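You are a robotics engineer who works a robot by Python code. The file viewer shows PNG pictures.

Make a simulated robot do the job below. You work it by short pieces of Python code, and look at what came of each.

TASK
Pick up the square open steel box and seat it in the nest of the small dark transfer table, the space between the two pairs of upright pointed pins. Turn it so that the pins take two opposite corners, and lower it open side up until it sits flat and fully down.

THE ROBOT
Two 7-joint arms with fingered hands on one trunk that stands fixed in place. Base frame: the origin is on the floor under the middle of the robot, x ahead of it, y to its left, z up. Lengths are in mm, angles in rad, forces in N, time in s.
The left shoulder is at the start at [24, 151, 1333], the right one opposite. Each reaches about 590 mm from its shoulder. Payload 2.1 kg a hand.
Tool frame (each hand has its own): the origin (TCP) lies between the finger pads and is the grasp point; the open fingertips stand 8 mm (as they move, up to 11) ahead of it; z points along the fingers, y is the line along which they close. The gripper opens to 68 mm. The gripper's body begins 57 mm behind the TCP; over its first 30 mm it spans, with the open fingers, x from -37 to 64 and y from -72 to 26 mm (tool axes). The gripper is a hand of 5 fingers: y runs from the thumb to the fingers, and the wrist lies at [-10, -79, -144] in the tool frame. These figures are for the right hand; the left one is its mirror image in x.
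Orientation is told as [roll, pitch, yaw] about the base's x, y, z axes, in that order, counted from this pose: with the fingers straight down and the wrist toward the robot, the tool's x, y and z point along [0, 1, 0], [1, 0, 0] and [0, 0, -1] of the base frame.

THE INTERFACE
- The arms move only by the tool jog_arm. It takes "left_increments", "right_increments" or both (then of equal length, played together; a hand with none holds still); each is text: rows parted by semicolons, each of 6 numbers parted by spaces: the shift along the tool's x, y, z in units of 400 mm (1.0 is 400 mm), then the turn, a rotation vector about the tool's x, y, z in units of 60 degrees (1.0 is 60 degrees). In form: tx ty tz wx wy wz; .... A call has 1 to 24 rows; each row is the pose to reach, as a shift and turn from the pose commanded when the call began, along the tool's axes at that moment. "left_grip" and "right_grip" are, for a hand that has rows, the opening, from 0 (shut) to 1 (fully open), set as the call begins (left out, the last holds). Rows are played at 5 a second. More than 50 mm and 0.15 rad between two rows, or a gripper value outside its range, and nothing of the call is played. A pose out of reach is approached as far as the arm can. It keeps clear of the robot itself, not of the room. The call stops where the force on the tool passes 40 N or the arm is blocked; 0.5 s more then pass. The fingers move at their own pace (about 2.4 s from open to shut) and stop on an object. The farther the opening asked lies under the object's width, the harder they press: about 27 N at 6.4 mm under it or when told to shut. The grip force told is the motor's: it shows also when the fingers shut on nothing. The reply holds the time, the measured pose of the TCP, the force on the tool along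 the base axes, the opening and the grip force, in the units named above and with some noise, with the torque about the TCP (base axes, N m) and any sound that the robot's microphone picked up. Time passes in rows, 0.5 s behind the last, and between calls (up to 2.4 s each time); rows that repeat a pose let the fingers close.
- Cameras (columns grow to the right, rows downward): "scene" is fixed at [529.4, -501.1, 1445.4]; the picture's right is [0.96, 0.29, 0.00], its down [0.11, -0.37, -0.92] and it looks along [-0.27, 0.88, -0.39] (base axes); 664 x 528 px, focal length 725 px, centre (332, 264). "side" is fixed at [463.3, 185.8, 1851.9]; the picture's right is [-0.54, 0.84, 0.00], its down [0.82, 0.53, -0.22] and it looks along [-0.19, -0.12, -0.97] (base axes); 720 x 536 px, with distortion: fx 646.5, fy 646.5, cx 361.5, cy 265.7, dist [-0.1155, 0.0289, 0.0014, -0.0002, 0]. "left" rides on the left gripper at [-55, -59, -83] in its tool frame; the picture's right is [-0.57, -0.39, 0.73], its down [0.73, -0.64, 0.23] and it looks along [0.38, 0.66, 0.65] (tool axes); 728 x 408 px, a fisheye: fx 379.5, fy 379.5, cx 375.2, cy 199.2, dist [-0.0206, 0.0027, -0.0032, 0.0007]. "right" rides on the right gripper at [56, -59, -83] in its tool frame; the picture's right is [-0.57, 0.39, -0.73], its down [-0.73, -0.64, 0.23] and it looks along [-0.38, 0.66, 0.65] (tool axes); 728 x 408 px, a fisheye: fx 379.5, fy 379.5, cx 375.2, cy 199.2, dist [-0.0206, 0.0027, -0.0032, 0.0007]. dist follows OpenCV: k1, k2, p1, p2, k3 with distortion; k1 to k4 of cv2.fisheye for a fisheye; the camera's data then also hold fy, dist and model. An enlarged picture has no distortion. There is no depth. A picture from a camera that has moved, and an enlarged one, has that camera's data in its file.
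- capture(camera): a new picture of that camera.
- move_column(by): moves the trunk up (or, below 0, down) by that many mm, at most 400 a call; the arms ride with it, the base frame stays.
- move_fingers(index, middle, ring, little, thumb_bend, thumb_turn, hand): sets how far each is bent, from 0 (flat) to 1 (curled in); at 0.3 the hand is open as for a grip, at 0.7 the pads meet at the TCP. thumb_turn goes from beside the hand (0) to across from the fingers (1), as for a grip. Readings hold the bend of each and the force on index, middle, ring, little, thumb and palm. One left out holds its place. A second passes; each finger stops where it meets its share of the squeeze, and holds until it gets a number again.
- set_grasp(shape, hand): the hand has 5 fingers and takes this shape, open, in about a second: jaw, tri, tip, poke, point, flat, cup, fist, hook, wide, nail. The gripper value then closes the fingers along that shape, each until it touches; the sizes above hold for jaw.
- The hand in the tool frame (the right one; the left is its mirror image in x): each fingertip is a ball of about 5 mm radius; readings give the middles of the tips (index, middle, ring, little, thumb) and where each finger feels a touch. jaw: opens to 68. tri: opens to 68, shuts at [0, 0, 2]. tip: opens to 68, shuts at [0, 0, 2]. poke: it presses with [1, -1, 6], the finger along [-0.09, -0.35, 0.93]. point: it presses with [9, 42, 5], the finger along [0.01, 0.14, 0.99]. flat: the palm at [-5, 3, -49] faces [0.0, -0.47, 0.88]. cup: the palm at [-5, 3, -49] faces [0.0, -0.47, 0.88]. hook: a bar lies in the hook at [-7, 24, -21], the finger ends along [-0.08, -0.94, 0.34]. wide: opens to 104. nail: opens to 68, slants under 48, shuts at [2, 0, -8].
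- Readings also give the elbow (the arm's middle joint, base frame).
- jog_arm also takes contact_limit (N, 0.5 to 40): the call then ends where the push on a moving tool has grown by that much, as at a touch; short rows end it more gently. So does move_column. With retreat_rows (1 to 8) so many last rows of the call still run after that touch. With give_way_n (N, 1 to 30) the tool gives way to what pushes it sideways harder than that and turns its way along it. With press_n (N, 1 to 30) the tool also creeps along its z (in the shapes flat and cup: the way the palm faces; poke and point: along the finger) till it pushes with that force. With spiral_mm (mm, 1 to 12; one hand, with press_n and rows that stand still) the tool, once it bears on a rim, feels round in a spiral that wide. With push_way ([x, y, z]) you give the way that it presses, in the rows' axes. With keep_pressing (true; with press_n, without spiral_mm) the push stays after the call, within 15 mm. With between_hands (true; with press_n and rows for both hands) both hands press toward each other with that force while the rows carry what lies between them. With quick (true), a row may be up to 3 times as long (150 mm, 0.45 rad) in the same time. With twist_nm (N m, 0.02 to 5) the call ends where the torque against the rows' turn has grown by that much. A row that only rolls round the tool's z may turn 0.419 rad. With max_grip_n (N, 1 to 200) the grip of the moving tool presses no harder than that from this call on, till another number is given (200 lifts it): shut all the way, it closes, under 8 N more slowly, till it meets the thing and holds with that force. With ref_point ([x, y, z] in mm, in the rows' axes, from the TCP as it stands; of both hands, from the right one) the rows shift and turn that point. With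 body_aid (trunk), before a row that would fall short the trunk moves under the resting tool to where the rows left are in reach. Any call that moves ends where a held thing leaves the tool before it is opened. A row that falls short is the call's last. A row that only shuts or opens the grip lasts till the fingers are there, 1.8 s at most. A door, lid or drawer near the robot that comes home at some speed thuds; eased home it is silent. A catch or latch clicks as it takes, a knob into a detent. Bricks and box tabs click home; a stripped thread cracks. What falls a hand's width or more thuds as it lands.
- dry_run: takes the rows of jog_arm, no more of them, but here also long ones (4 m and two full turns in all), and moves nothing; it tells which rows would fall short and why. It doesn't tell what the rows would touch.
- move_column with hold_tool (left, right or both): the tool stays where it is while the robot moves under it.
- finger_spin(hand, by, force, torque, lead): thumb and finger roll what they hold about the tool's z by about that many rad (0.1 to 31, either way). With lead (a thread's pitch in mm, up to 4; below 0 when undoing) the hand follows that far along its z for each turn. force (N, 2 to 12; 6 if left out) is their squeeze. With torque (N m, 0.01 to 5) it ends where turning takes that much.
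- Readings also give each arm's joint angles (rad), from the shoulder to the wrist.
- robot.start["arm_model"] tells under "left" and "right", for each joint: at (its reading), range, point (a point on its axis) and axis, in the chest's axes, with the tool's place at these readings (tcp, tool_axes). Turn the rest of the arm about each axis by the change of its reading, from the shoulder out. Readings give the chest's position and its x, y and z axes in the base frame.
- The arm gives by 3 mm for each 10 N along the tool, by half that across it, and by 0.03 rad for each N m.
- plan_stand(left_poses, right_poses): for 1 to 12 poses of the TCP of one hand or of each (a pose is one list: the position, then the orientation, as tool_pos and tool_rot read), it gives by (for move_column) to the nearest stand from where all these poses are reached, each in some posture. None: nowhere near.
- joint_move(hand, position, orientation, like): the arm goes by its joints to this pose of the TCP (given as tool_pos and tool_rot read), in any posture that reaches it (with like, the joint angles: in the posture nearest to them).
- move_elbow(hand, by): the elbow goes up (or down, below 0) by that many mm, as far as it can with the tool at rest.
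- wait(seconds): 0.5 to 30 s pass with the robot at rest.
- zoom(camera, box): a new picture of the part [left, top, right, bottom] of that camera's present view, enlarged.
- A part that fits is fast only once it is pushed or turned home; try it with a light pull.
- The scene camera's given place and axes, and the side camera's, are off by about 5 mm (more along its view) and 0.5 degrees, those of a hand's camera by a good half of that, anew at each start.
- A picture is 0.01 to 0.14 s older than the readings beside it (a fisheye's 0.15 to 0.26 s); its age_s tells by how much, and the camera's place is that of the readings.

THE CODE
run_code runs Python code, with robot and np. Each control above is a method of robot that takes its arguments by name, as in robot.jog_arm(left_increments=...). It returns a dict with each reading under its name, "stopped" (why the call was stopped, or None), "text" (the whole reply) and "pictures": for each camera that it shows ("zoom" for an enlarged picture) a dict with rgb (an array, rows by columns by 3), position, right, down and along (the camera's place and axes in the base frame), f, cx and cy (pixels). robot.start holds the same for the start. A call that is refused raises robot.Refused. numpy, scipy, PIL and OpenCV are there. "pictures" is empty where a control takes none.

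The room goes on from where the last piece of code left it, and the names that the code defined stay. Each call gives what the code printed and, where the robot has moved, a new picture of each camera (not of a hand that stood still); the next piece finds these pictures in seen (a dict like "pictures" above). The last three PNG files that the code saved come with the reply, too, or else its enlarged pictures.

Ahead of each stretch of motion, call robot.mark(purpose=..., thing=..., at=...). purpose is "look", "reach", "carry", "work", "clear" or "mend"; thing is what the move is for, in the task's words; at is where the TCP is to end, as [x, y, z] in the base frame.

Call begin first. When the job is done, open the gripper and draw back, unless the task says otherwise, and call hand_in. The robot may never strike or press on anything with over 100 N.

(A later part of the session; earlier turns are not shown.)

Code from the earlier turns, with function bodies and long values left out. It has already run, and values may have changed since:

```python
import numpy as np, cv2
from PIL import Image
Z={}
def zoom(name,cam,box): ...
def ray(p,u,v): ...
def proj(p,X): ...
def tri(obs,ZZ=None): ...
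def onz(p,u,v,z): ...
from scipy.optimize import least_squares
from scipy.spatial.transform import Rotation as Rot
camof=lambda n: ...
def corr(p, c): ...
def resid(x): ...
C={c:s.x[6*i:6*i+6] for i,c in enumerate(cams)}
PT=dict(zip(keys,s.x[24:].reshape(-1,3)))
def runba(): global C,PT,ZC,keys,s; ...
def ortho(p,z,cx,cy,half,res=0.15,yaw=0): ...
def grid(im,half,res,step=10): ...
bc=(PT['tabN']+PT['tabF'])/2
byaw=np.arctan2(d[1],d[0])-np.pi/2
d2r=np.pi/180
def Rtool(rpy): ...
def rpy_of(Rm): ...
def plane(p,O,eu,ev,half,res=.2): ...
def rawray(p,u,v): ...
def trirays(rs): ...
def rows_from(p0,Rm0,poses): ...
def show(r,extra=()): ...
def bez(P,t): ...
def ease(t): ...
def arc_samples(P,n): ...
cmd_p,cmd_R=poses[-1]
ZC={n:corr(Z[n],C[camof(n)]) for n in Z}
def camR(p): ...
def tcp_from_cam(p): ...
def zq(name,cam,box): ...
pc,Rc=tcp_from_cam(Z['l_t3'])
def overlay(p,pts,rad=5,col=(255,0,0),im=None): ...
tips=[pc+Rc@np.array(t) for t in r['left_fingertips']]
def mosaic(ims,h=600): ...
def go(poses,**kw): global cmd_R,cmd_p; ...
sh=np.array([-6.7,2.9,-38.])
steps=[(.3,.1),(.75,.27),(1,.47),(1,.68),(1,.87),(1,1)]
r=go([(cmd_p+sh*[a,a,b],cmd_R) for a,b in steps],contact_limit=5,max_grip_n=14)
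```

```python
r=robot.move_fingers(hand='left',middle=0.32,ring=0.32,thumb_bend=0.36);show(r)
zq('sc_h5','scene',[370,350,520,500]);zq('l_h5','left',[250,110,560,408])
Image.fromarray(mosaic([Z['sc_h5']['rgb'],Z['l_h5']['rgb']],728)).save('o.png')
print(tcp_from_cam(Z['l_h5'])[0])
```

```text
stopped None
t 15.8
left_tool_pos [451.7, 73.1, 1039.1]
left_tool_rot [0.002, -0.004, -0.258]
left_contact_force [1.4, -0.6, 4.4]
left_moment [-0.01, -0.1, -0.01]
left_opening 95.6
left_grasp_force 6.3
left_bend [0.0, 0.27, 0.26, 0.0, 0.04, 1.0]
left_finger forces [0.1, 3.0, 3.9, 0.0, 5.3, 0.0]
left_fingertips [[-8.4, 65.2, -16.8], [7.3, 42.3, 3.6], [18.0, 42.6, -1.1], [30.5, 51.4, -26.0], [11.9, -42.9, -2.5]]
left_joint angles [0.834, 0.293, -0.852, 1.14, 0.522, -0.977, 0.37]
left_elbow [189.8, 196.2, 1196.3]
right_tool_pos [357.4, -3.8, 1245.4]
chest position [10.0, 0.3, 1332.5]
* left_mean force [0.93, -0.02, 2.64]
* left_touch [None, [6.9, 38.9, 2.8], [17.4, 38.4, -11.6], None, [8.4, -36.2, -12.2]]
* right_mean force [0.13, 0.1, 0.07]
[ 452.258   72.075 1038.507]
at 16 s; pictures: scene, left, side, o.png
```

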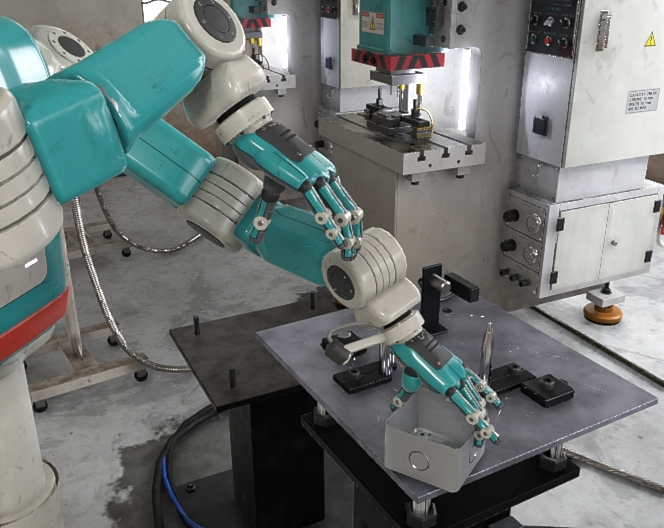

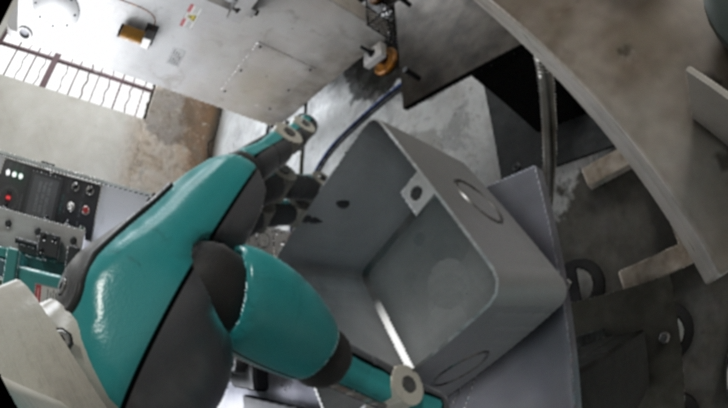

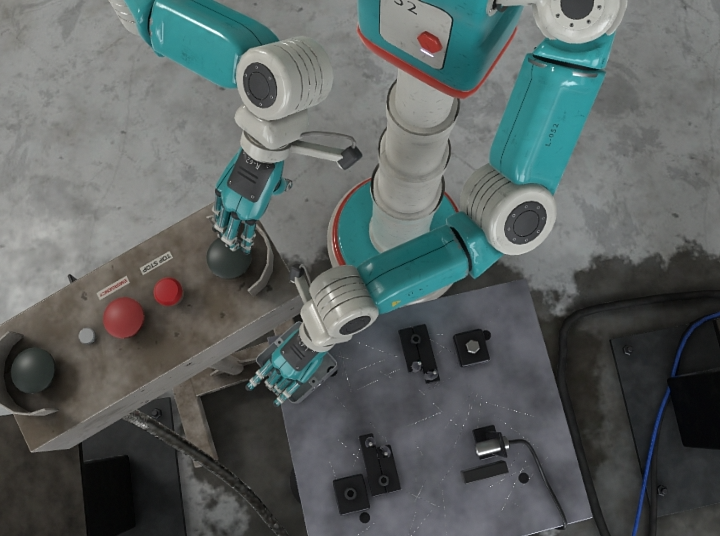

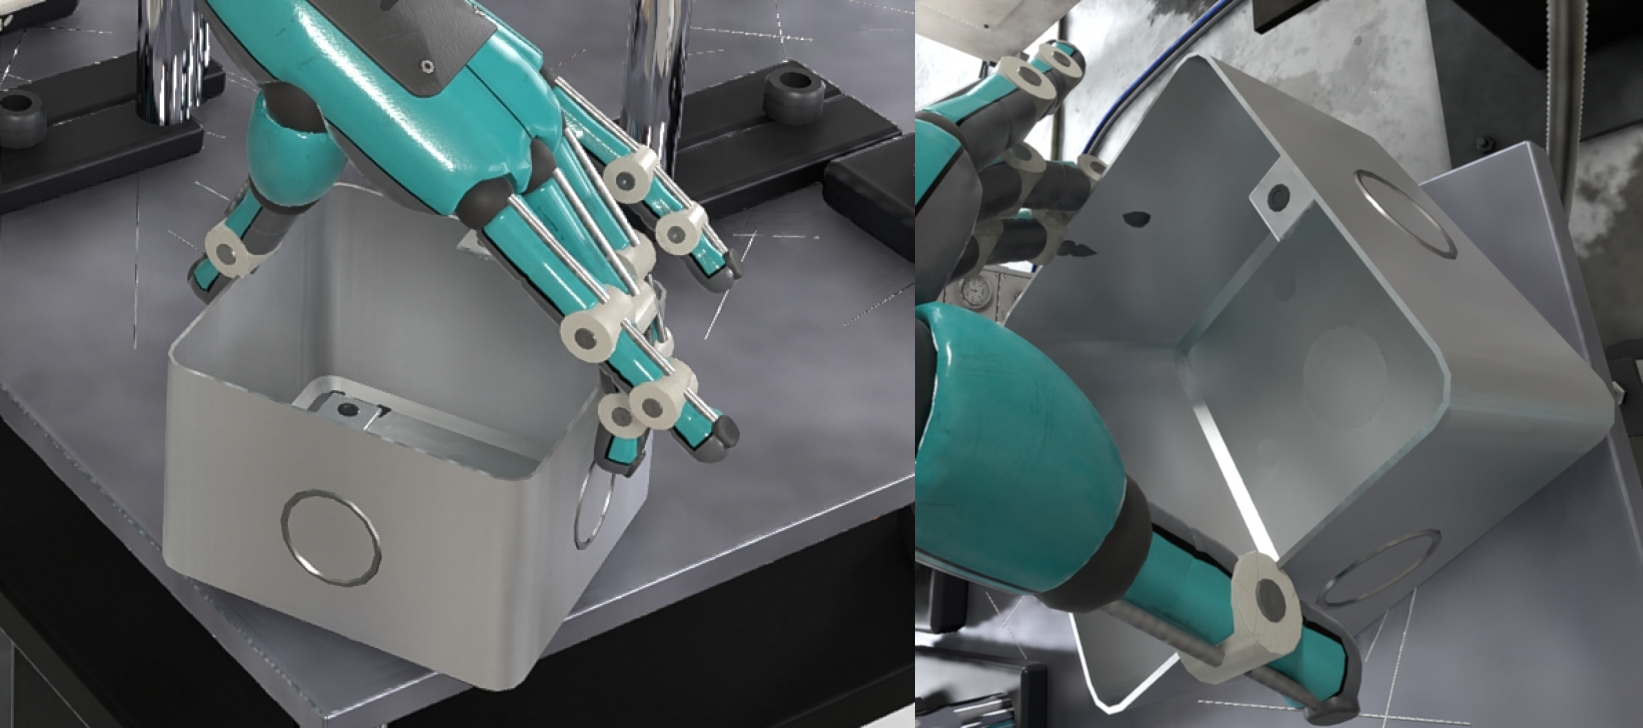

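```python
robot.mark(purpose='carry',thing='square open steel box',at=[438.,212.,1037.])
r=go([(cmd_p+[0,0,h],cmd_R) for h in(2,5.5,9)]);show(r)
zq('sc_h6','scene',[370,350,520,500]);zq('l_h6','left',[250,110,560,408])
Image.fromarray(mosaic([Z['sc_h6']['rgb'],Z['l_h6']['rgb']],728)).save('o.png')
print(tcp_from_cam(Z['l_h6'])[0])
```

```text
stopped None
t 16.9
left_tool_pos [450.6, 72.7, 1047.0]
left_tool_rot [0.0, 0.002, -0.256]
left_contact_force [-0.7, -0.6, -1.1]
left_moment [0.0, 0.02, 0.0]
left_opening 96.3
left_grasp_force 4.2
left_bend [0.0, 0.3, 0.31, 0.0, 0.0, 1.0]
left_finger forces [0.1, 2.1, 1.8, 0.0, 3.7, 0.0]
left_fingertips [[-8.4, 65.2, -16.8], [7.8, 37.0, 4.0], [18.2, 38.8, -0.5], [30.5, 51.4, -26.0], [10.5, -44.1, -3.2]]
left_joint angles [0.841, 0.304, -0.846, 1.173, 0.529, -1.016, 0.377]
left_elbow [193.3, 198.5, 1198.2]
right_tool_pos [357.3, -3.4, 1245.6]
chest position [10.2, 0.7, 1332.5]
* left_touch [None, [7.9, 35.4, 4.9], [17.9, 35.3, 0.8], None, [10.4, -40.5, -3.2]]
* left joints allow a turn about the tool's z of [0.698, -1.222]
[ 451.242   73.429 1047.075]
at 17 s; pictures: scene, left, side, o.png
```

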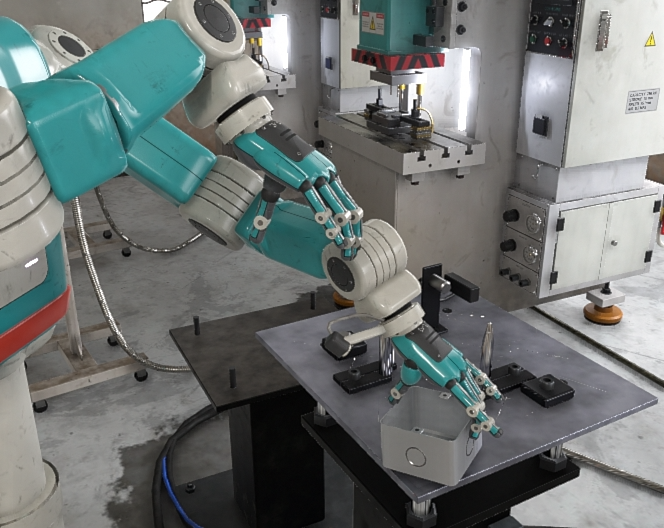

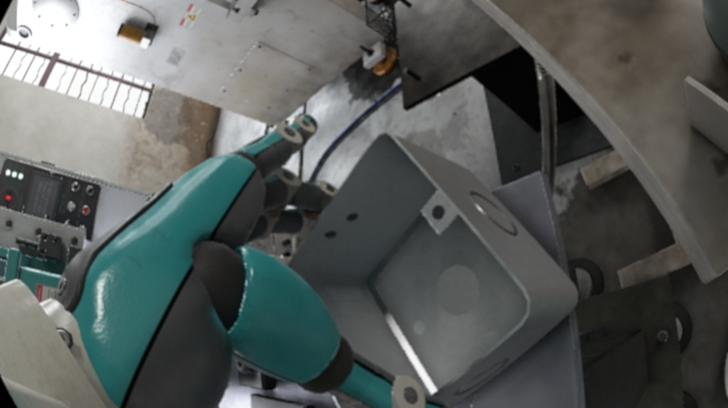

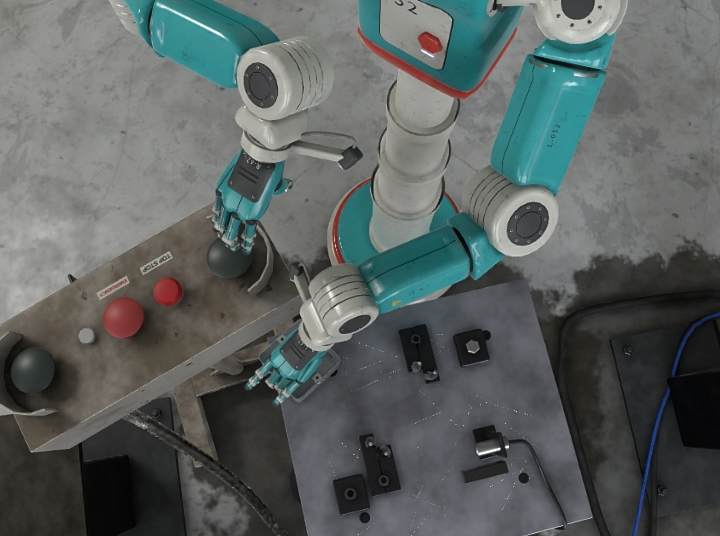

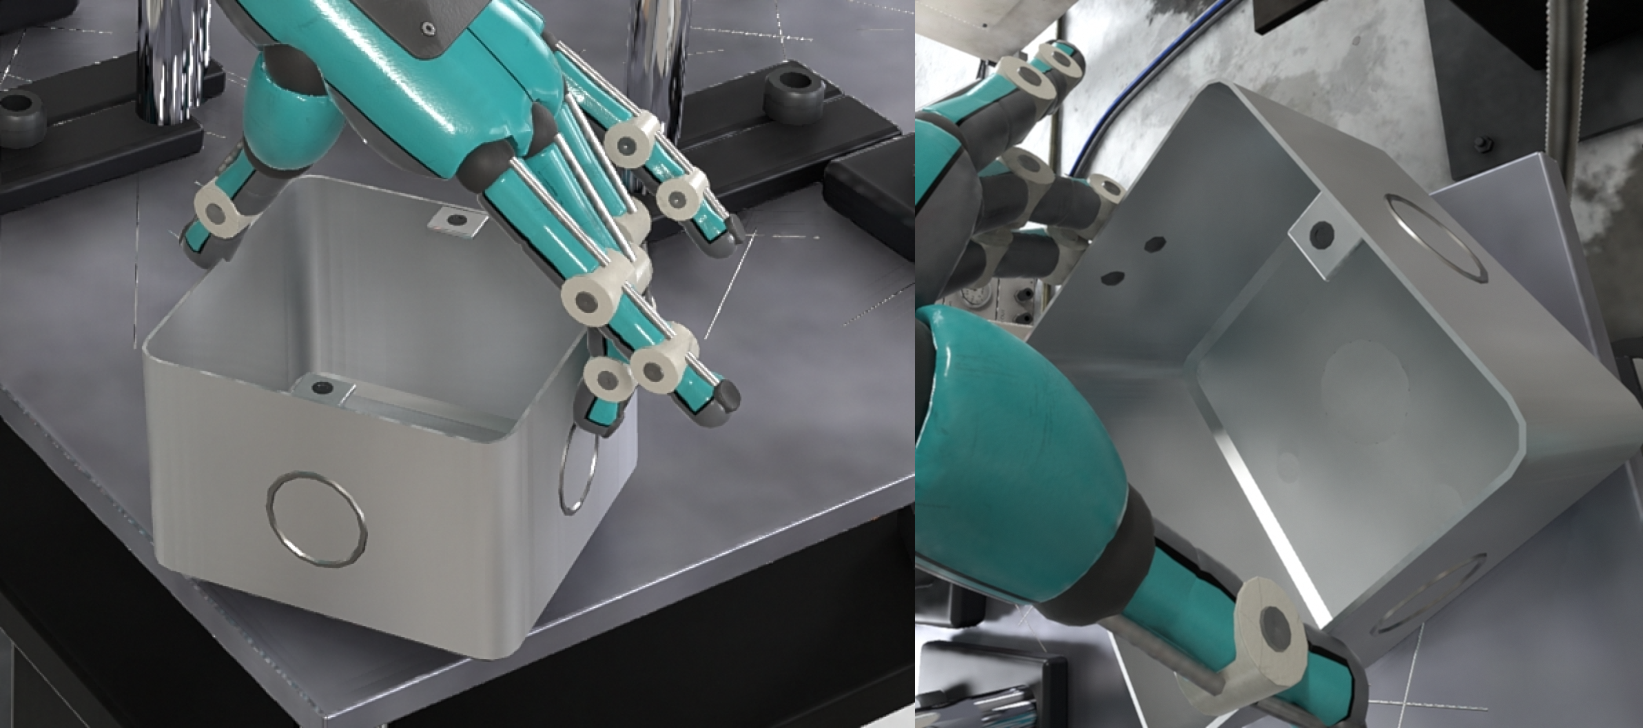

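```python
# box model: frame at rim centre, z up, x across plain walls (thumb->fingers), y towards far tab
HB=37.5;RC=6.5
def rimpts(z=0,h=HB,rc=RC,n=25):
    out=[]
    for k in range(4):
        a0=k*np.pi/2;c=np.array([np.cos(a0+np.pi/4),np.sin(a0+np.pi/4)])*np.sqrt(2)*(h-rc)
        for a in np.linspace(a0,a0+np.pi/2,4): out.append(np.r_[c+rc*np.array([np.cos(a),np.sin(a)]),z])
    return np.array(out)
def ring(face,rad=10.5,zc=-26):
    a=np.linspace(0,2*np.pi,25)[:-1]
    nrm={'-x':(-1,0),'+x':(1,0),'-y':(0,-1),'+y':(0,1)}[face]
    return np.stack([nrm[0]*HB-nrm[1]*rad*np.cos(a),nrm[1]*HB+nrm[0]*rad*np.cos(a),zc+rad*np.sin(a)],1)
def bx(x,P): return x[:3]+np.asarray(P)@Rot.from_euler('xyz',x[3:]).as_matrix().T
def drawbox(p,x,im=None):
    im=p['rgb'].copy() if im is None else im
    for P,col in((rimpts(),(255,0,0)),(rimpts(-48),(0,255,0)),(ring('-y'),(255,255,0)),(ring('-x'),(255,255,0))):
        cv2.polylines(im,[np.round(proj(p,bx(x,P))*8).astype(np.int32)],True,col,1,cv2.LINE_AA,3)
    return overlay(p,bx(x,[[0,-32.5,0],[0,32.5,0]]),2,im=im)
def pdist(q,poly):
    a=poly;b=np.roll(poly,-1,0);d=b-a
    t=np.clip(((q-a)*d).sum(1)/(d*d).sum(1),0,1);e=q-(a+t[:,None]*d);n=np.linalg.norm(e,axis=1);i=n.argmin()
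    return n[i]*np.sign(d[i,0]*e[i,1]-d[i,1]*e[i,0])
def fitbox(x0,pts,edges=()):
    def f(x):
        out=[proj(ZC[n],bx(x,P))-[u,v] for n,P,u,v in pts]
        for n,lst in edges:
            poly=proj(ZC[n],bx(x,rimpts(0,HB-.45,RC-.45)))
            out.append([pdist(np.array(q,float),poly) for q in lst])
        return np.concatenate(out)
    s=least_squares(f,x0,x_scale=[1,1,1,.02,.02,.02]);return s.x,s.fun
xb0=np.r_[bc,0,0,byaw]
TN=[0,-32.5,0];TF=[0,32.5,0]
k=528/728
off=915
x6,e=fitbox(xb0,[('sc_h6',TN,322*k,387*k),('sc_h6',TF,457*k,219*k),('l_h6',TN,1321-off,235)],
 [('sc_h6',[(146*k,347*k),(500*k,440*k),(310*k,177*k)]),('l_h6',[(1222-off,83),(1522-off,435),(1345-off,615),(1035-off,333)])])
print(x6[:3],np.degrees(x6[3:]),e)
pc,Rc=tcp_from_cam(Z['l_h6'])
print('rim in tool',(bx(x6,[[-37.5,0,0],[37.5,0,0]])-pc)@Rc,'bottom z',bx(x6,[[-35,0,-50],[35,0,-50]])[:,2])
Image.fromarray(mosaic([drawbox(ZC['sc_h6'],x6),drawbox(ZC['l_h6'],x6)],728)).save('o.png')
Image.fromarray(mosaic([drawbox(ZC['sc_box'],xb0),drawbox(ZC['l_b2'],xb0)],728)).save('o2.png')
zq('sc_t6','scene',[365,355,445,435]);zq('r_t6','right',[120,100,220,200])
Image.fromarray(mosaic([Z['sc_t6']['rgb'],Z['r_t6']['rgb']],728)).save('o3.png')
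```

```text
[ 450.971   80.033 1052.868] [ -0.105  -3.86  -13.488] [ 0.122  0.481 -1.782  1.244  0.083  0.019 -0.859 -0.483 -0.212 -0.252  1.427 -0.864 -1.17 ]
rim in tool [[  5.538 -39.347  -3.219]
 [  7.108  35.461  -8.352]] bottom z [1000.625 1005.338]
at 17 s; pictures: o.png, o2.png, o3.png
```

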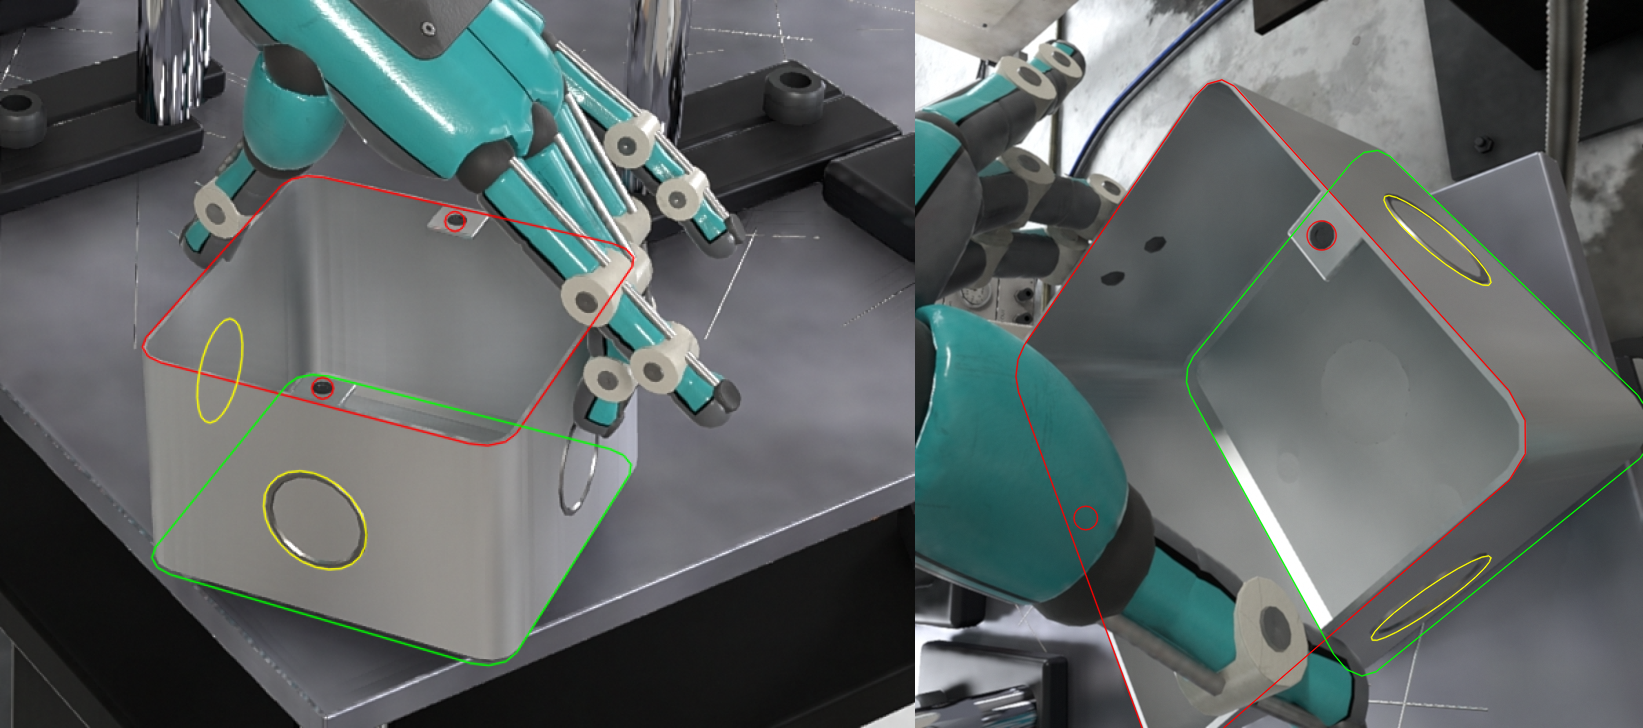

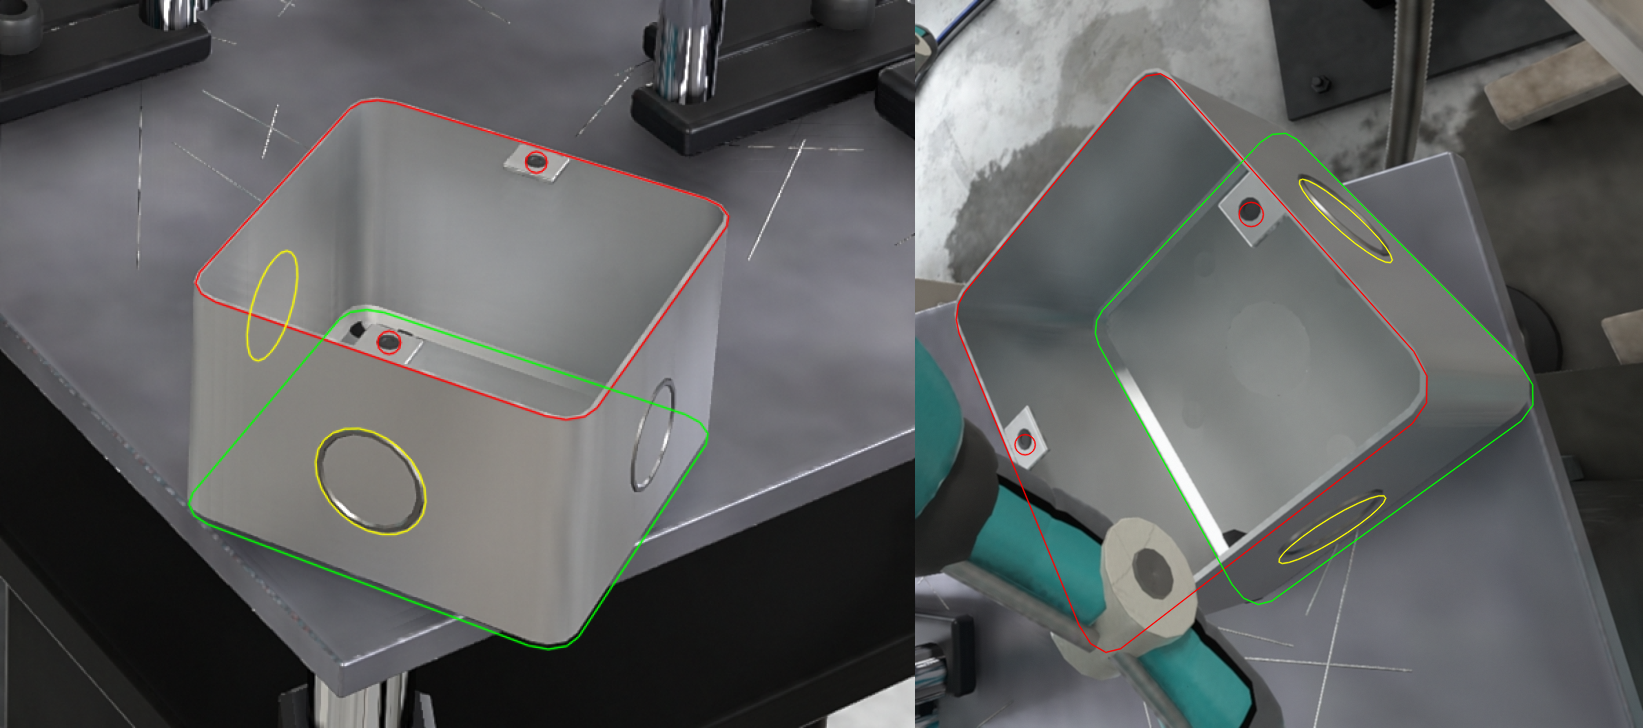

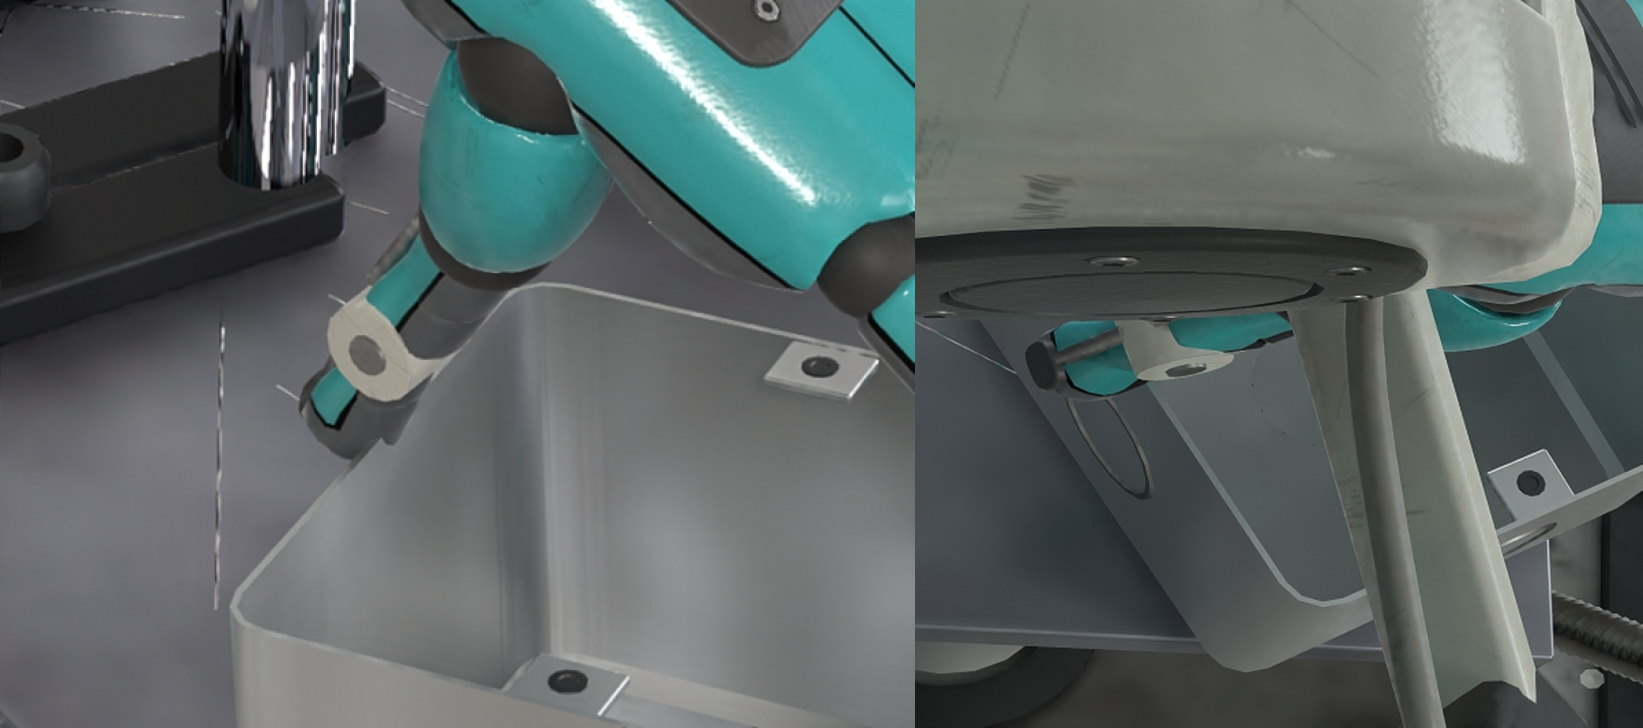

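```python
robot.mark(purpose='mend',thing='square open steel box',at=[451.,73.,1066.])
r=go([(cmd_p+[0,0,h],cmd_R) for h in(-3,-5.5)]);show(r)
r=go([(cmd_p+[0,0,h],cmd_R) for h in(0,0.5,4,11,19,24.5)],left_grip=0.9);show(r)
zq('sc_h7','scene',[370,350,520,500]);zq('l_h7','left',[290,130,600,408])
Image.fromarray(Z['sc_h7']['rgb']).save('o.png');Image.fromarray(Z['l_h7']['rgb']).save('o2.png')
print(tcp_from_cam(Z['l_h7'])[0])
```

```text
stopped None
t 17.7
left_tool_pos [451.2, 71.5, 1043.3]
left_tool_rot [0.001, 0.003, -0.259]
left_contact_force [2.5, 0.3, 2.4]
left_moment [0.06, 0.11, 0.01]
left_opening 96.7
left_grasp_force 4.7
left_bend [0.0, 0.29, 0.31, 0.0, 0.0, 1.0]
left_finger forces [0.1, 2.3, 2.6, 0.1, 4.6, 0.1]
left_fingertips [[-8.4, 65.2, -16.8], [8.5, 39.7, 2.9], [18.0, 38.4, 0.6], [30.5, 51.4, -26.0], [10.6, -44.1, -3.0]]
left_joint angles [0.84, 0.295, -0.848, 1.154, 0.525, -1.002, 0.372]
left_elbow [194.0, 194.9, 1194.9]
right_tool_pos [357.4, -3.7, 1245.5]
chest position [10.1, 0.4, 1332.5]
* left_touch [None, [7.9, 36.5, 2.2], [17.9, 35.4, 1.0], None, [11.0, -40.1, -6.8]]
* left joints allow a turn about the tool's z of [0.698, -1.222]
stopped None
t 20.1
left_tool_pos [452.2, 73.8, 1064.0]
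left_tool_rot [0.003, 0.0, -0.258]
left_contact_force [0.0, -0.2, 0.6]
left_moment [-0.01, 0.04, -0.01]
left_opening 95.4
left_grasp_force 0.0
left_bend [0.18, 0.19, 0.17, 0.06, 0.0, 1.0]
left_finger forces [0.0, 0.0, 0.0, 0.1, 0.0, 0.1]
left_fingertips [[-3.9, 50.9, -5.8], [7.4, 51.3, -5.5], [17.8, 52.3, -7.1], [29.2, 49.1, -22.4], [0.3, -50.6, -8.0]]
left_joint angles [0.862, 0.321, -0.833, 1.237, 0.541, -1.084, 0.386]
left_elbow [194.7, 202.5, 1204.2]
right_tool_pos [357.4, -3.3, 1245.5]
chest position [10.1, 0.8, 1332.5]
* left joints allow a turn about the tool's z of [0.873, -1.047]
[ 450.729   73.69  1065.632]
at 20 s; pictures: scene, left, side, o.png, o2.png
```

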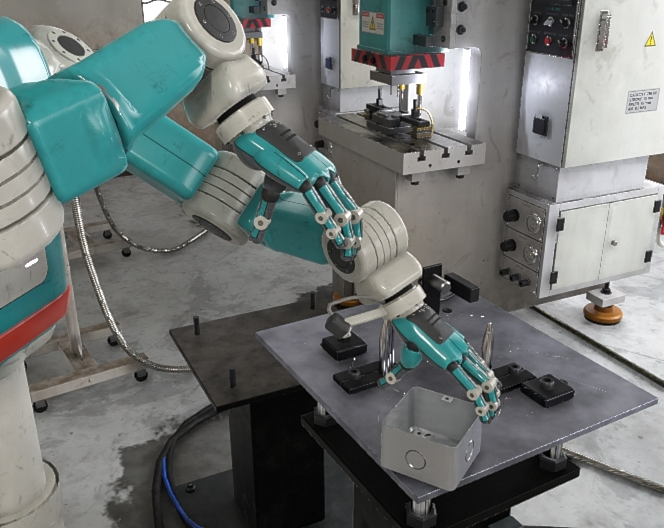

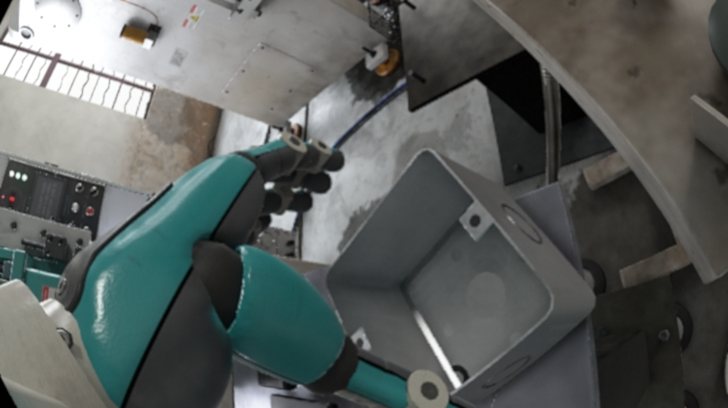

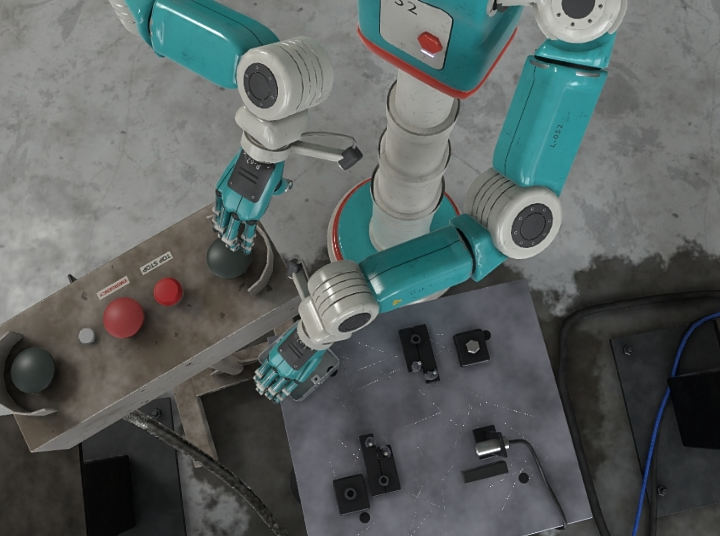

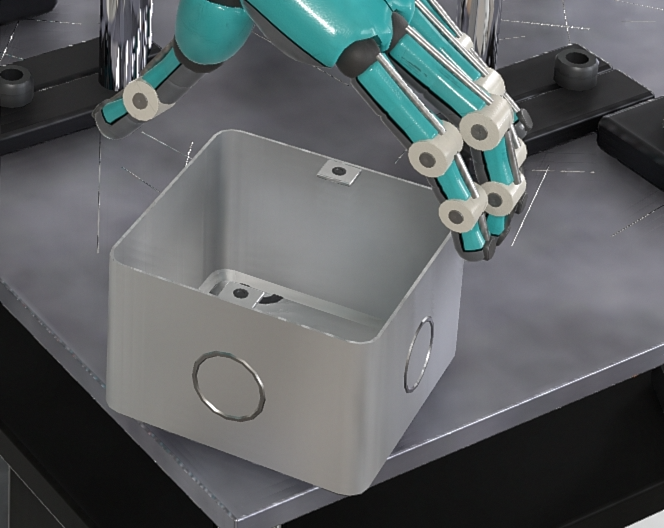

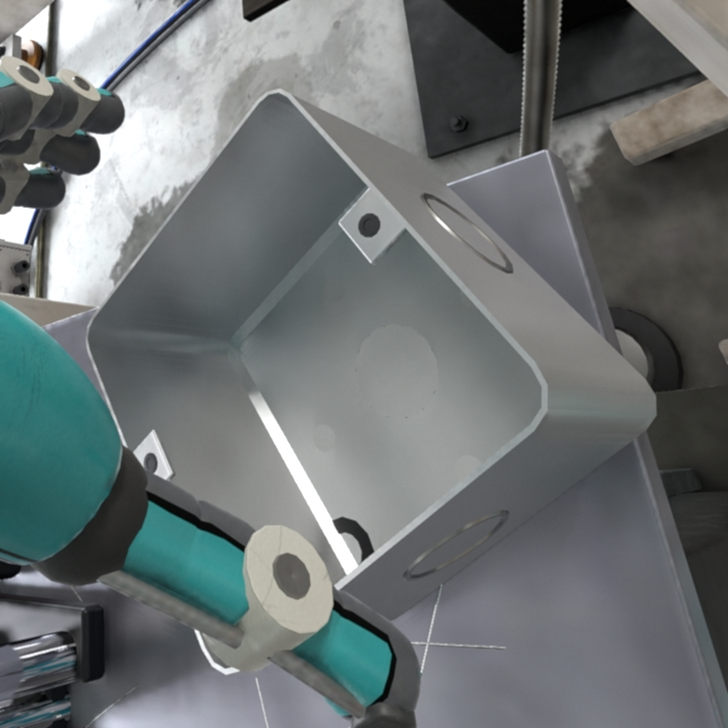

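```python
x7,e=fitbox(xb0,[('sc_h7',TN,241,293),('sc_h7',TF,339,171),('l_h7',TN,369,224)],
 [('sc_h7',[(112,255),(368,343),(227,130)]),('l_h7',[(280,92),(545,398),(345,581),(89,338),(225,671)])])
print(x7[:3],np.degrees(x7[3:]),e)
pc,Rc=tcp_from_cam(Z['l_h7']);print(pc,rpy_of(Rc),cmd_p,rpy_of(cmd_R))
x7[3:5]=0
tilt=6*d2r
tgt=bx(x7,[-37.3,-7,-17]);tgt[2]=1050.7-17+0.5
Rp=Rtool([0,-tilt,x7[5]]);print(tgt,Rp[:,2])
sh=tgt-pc
from scipy.spatial.transform import Slerp
def slerp(Ra,Rb,t): return Ra@Rot.from_rotvec(Rot.from_matrix(Ra.T@Rb).as_rotvec()*t).as_matrix()
prof=[(.06,0),(.2,0),(.4,0),(.6,0),(.78,0),(.92,.03),(1,.1),(1,.24),(1,.4),(1,.56),(1,.72),(1,.88),(1,1)]
poses=[(cmd_p+sh*[a,a,b],slerp(cmd_R,Rp,a)) for a,b in prof]
print(sh,robot.dry_run(left_increments=rows_from(cmd_p,cmd_R,poses))['text'])
assert np.abs(e).max()<5 and np.linalg.norm(sh)<60
robot.mark(purpose='reach',thing='square open steel box',at=[float(a) for a in tgt])
r=go(poses,left_grip=0.25,contact_limit=5,max_grip_n=200);show(r)
zq('sc_h8','scene',[350,350,500,500]);zq('l_h8','left',[250,60,560,370])
Image.fromarray(Z['sc_h8']['rgb']).save('o.png');Image.fromarray(Z['l_h8']['rgb']).save('o2.png')
print(tcp_from_cam(Z['l_h8'])[0])
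```

```text
[ 452.708   79.504 1050.691] [  1.181  -0.193 -13.176] [-0.814  0.123 -4.266 -4.644  1.984  0.563 -1.058  3.31  -2.485  5.039  1.945  2.628  0.577  6.94 ]
[ 450.729   73.69  1065.632] [ 0.    -0.    -0.256] [ 453.476   75.632 1065.   ] [ 0.     0.    -0.261]
[ 414.794   81.191 1034.2  ] [ 0.102 -0.024 -0.995]
[-35.935   7.501 -31.432] every row is in reach
left fingertips at the last pose, as now bent (base frame): [[463.0, 66.0, 1045.0], [466.0, 76.0, 1045.0], [469.0, 87.0, 1046.0], [467.0, 98.0, 1061.0], [365.0, 93.0, 1035.0]]
Traceback (most recent call last):
  File "code20", line 16, in <module>
    assert np.abs(e).max()<5 and np.linalg.norm(sh)<60
           ^^^^^^^^^^^^^^^^^^^^^^^^^^^^^^^^^^^^^^^^^^^
AssertionError
at 20 s; pictures: scene, side
```

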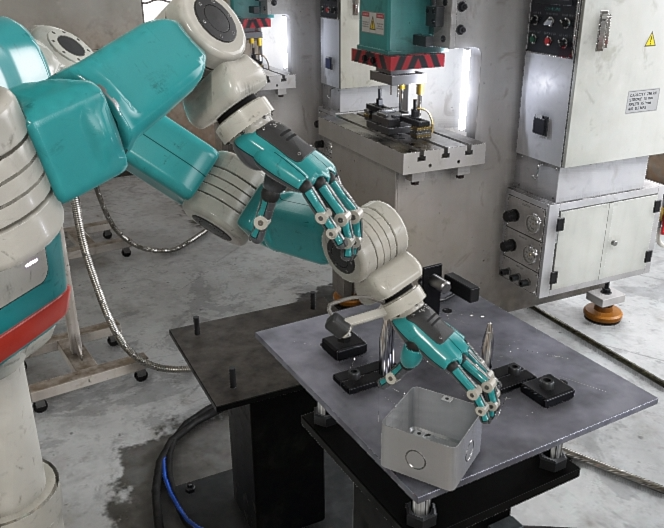

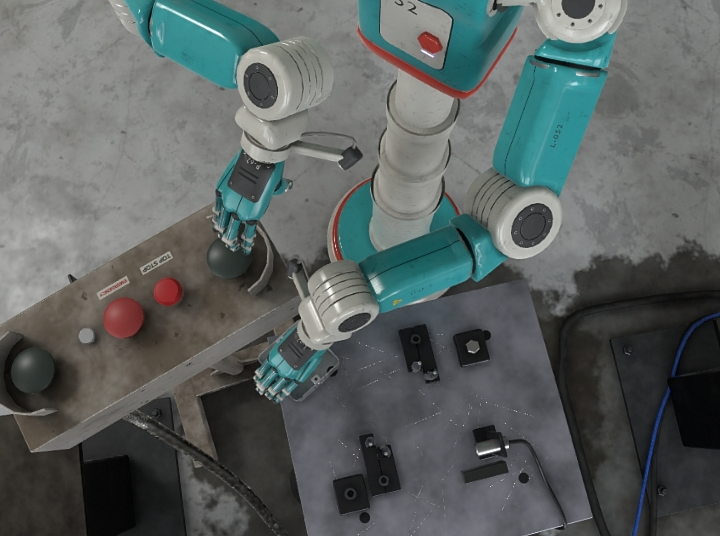

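```python
xs,e=fitbox(xb0,[('sc_h7',TN,241,293),('sc_h7',TF,339,171)],[('sc_h7',[(112,255),(368,343),(227,130),(165,190),(410,290),(180,287),(320,334),(280,142)])]);print(xs[:3],np.degrees(xs[3:]),e)
a=onz(ZC['sc_h7'],241,293,1050.7);b=onz(ZC['sc_h7'],339,171,1050.7);print((a+b)/2,np.degrees(np.arctan2(*(b-a)[1::-1]))-90)
xl,e=fitbox(xb0,[('l_h7',TN,369,224),('l_h7',TF,151,463)],[('l_h7',[(280,92),(545,398),(345,581),(89,338),(225,671)])]);print(xl[:3],np.degrees(xl[3:]),e)
print(onz(ZC['l_h7'],547,151,1000.9),PT['tcorner'])
Image.fromarray(drawbox(ZC['l_h7'],xl)).save('o.png')
```

```text
[ 453.22    79.87  1049.729] [  0.769   0.371 -14.283] [-0.966  1.268 -0.316 -0.755 -0.01  -0.003  0.097  0.537 -0.521  1.265  0.329  0.245]
[ 453.554   78.611 1050.7  ] -14.07612584880836
[ 451.501   78.934 1052.854] [ -0.06    0.273 -14.093] [ 1.18  -0.255 -0.348  0.716 -0.392  0.927 -0.34  -0.068  0.341]
[ 450.27    21.785 1000.9  ] [ 450.8     20.826 1000.9  ]
at 20 s; pictures: o.png
```

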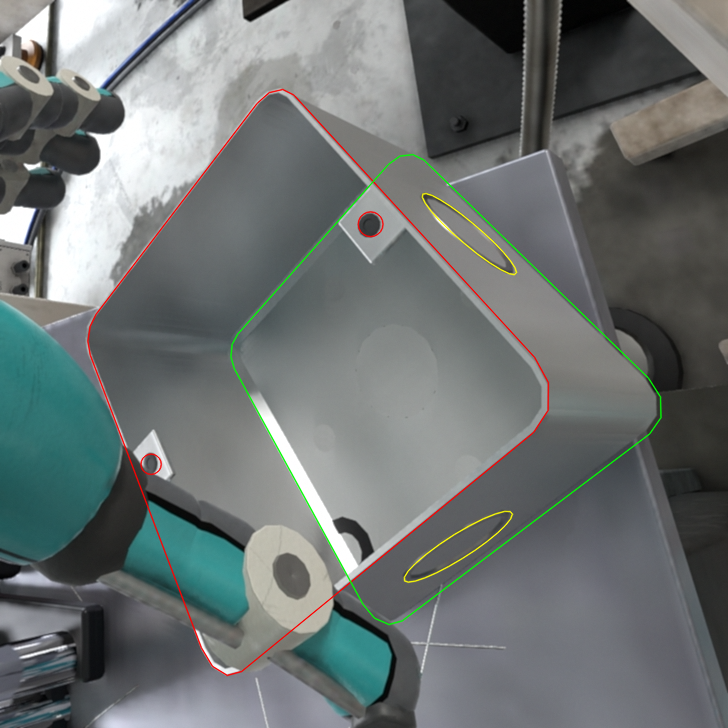

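```python
x7=np.array([452.3,78.8,1051.8,0,0,-14.1*d2r])
tgt=bx(x7,[-37.3,-7,-17])
Rp=Rtool([0,-tilt,x7[5]-0.003])
sh=tgt-pc
poses=[(cmd_p+sh*[a,a,b],slerp(cmd_R,Rp,a)) for a,b in prof]
robot.mark(purpose='reach',thing='square open steel box',at=[float(a) for a in tgt])
r=go(poses,left_grip=0.25,contact_limit=5,max_grip_n=200);show(r)
zq('sc_h8','scene',[350,350,500,500]);zq('l_h8','left',[250,60,560,370])
Image.fromarray(Z['sc_h8']['rgb']).save('o.png');Image.fromarray(Z['l_h8']['rgb']).save('o2.png')
print(tgt,tcp_from_cam(Z['l_h8'])[0])
```

```text
stopped None
t 23.4
left_tool_pos [416.3, 80.7, 1035.2]
left_tool_rot [0.0, -0.105, -0.25]
left_contact_force [0.7, -0.2, -0.3]
left_moment [0.02, -0.01, 0.0]
left_opening 26.6
left_grasp_force 0.0
left_bend [0.55, 0.55, 0.54, 0.54, 0.53, 1.0]
left_finger forces [0.0, 0.0, 0.1, 0.0, 0.0, 0.0]
left_fingertips [[-4.5, 17.9, 3.7], [6.9, 18.1, 2.9], [17.5, 17.9, 0.2], [28.2, 19.1, -7.6], [-0.8, -18.5, 2.3]]
left_joint angles [0.641, 0.461, -0.85, 1.511, 0.374, -0.976, 0.557]
left_elbow [157.1, 226.8, 1178.0]
right_tool_pos [357.4, -3.2, 1245.5]
chest position [9.7, 0.9, 1332.7]
* left joints allow a turn about the tool's z of [1.396, -1.745]
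[ 414.418   81.098 1034.8  ] [ 415.904   79.115 1035.149]
at 23 s; pictures: scene, left, side, o.png, o2.png
```

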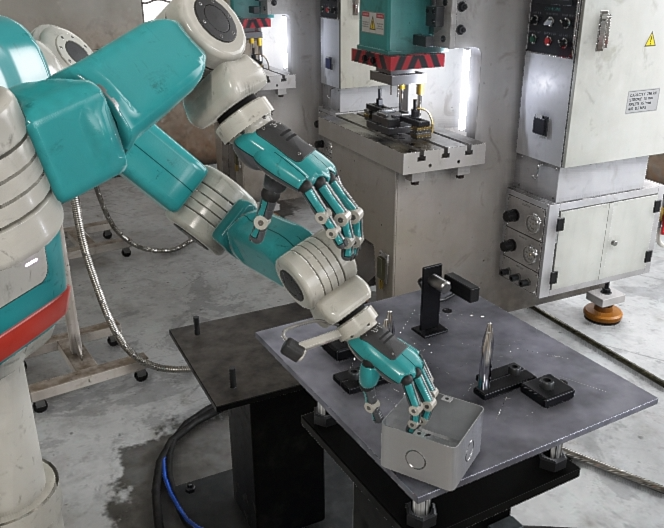

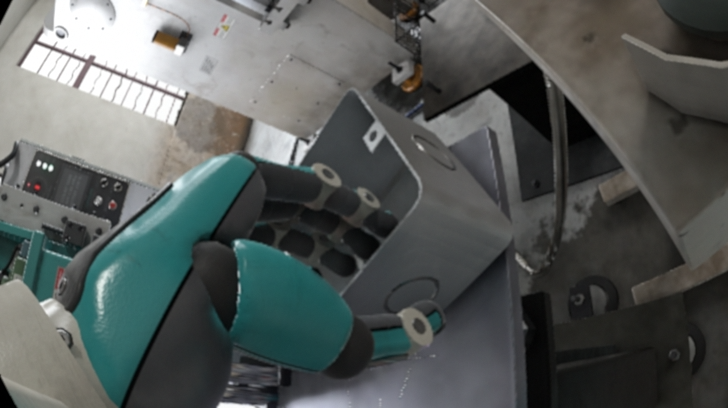

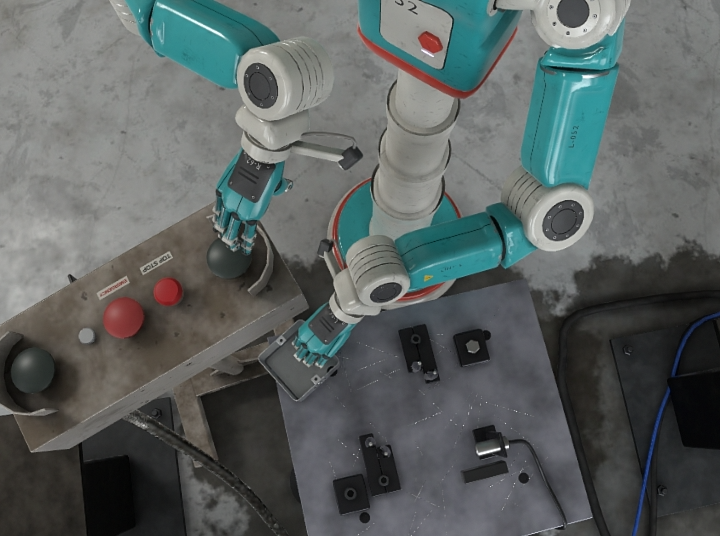

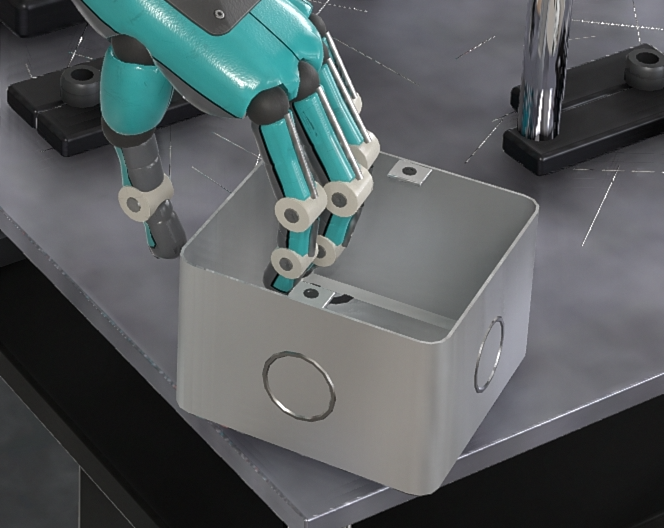

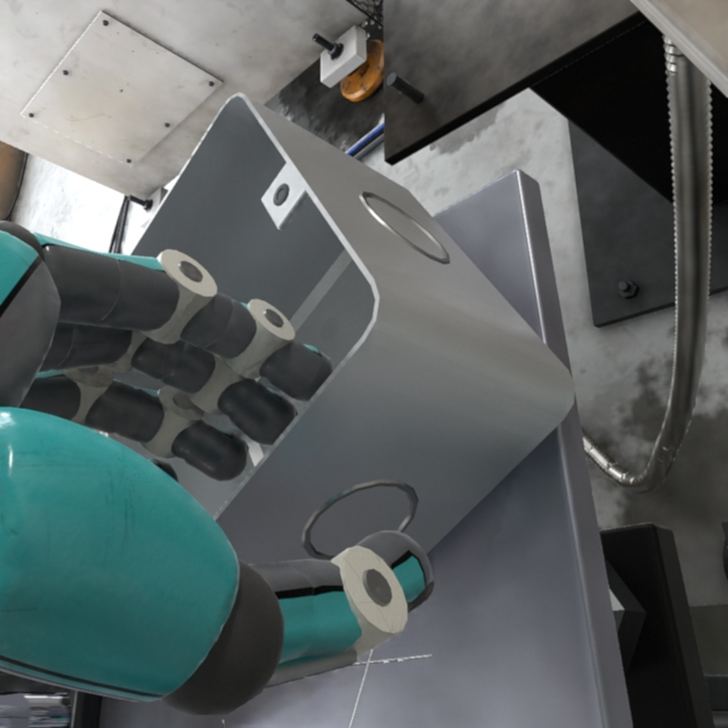

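```python
r=go([(cmd_p,cmd_R)],left_grip=0.0);show(r)
if r['left_finger forces'][4]>8:
    robot.mark(purpose='carry',thing='square open steel box',at=[402.,239.,1035.])
    r=go([(cmd_p+[0,0,h],cmd_R) for h in(2.5,7,12)]);show(r)
zq('sc_h9','scene',[350,350,500,500]);zq('l_h9','left',[250,60,560,370]);zq('sd_h9','side',[245,310,355,420])
Image.fromarray(Z['sc_h9']['rgb']).save('o.png');Image.fromarray(Z['l_h9']['rgb']).save('o2.png');Image.fromarray(Z['sd_h9']['rgb']).save('o3.png')
print(tcp_from_cam(Z['l_h9'])[0])
```

```text
stopped None
t 25.3
left_tool_pos [414.1, 80.8, 1036.0]
left_tool_rot [0.0, -0.105, -0.252]
left_contact_force [-0.4, 0.1, 0.2]
left_moment [-0.05, 0.01, -0.02]
left_opening 0.1
left_grasp_force 27.0
left_bend [0.69, 0.73, 0.74, 0.72, 0.68, 0.98]
left_finger forces [16.2, 4.8, 0.7, 0.1, 21.7, 0.0]
left_fingertips [[-4.5, 3.2, 2.7], [7.1, -0.2, 1.4], [18.6, -5.0, -0.8], [27.4, -0.9, -8.7], [-4.5, -4.0, 0.3]]
left_joint angles [0.639, 0.464, -0.85, 1.517, 0.374, -0.976, 0.557]
left_elbow [153.6, 231.4, 1176.4]
right_tool_pos [357.4, -3.2, 1245.5]
chest position [9.8, 0.9, 1332.7]
* left_mean force [0.02, 0.0, 0.31]
* left_touch [[-5.2, 1.9, 2.9], [6.4, -2.5, 1.1], [15.8, -8.4, -2.0], None, [-3.4, -1.5, 1.1]]
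* right_mean force [-0.14, -0.08, 0.1]
* left joints allow a turn about the tool's z of [1.396, -1.745]
stopped None
t 26.8
left_tool_pos [415.9, 81.5, 1047.5]
left_tool_rot [-0.001, -0.101, -0.249]
left_contact_force [-0.7, 0.9, -1.5]
left_moment [-0.05, 0.03, -0.03]
left_opening 0.1
left_grasp_force 26.8
left_bend [0.68, 0.72, 0.74, 0.72, 0.68, 0.97]
left_finger forces [18.9, 4.9, 1.6, 0.1, 25.3, 0.1]
left_fingertips [[-5.0, 3.5, 2.7], [6.8, -1.1, 2.4], [17.3, -6.5, -1.3], [27.4, -0.9, -8.7], [-4.9, -3.0, 0.1]]
left_joint angles [0.654, 0.475, -0.841, 1.552, 0.393, -1.018, 0.555]
left_elbow [158.1, 235.3, 1179.5]
right_tool_pos [357.4, -3.1, 1245.5]
chest position [10.0, 1.0, 1332.7]
* left_touch [[-5.5, 1.9, 2.8], [5.6, -2.6, 1.4], [15.7, -8.0, -1.9], None, [-3.3, -1.6, 0.3]]
* left joints allow a turn about the tool's z of [1.396, -1.745]
[ 416.12    80.285 1047.342]
at 27 s; pictures: scene, left, side, o.png, o2.png, o3.png
```

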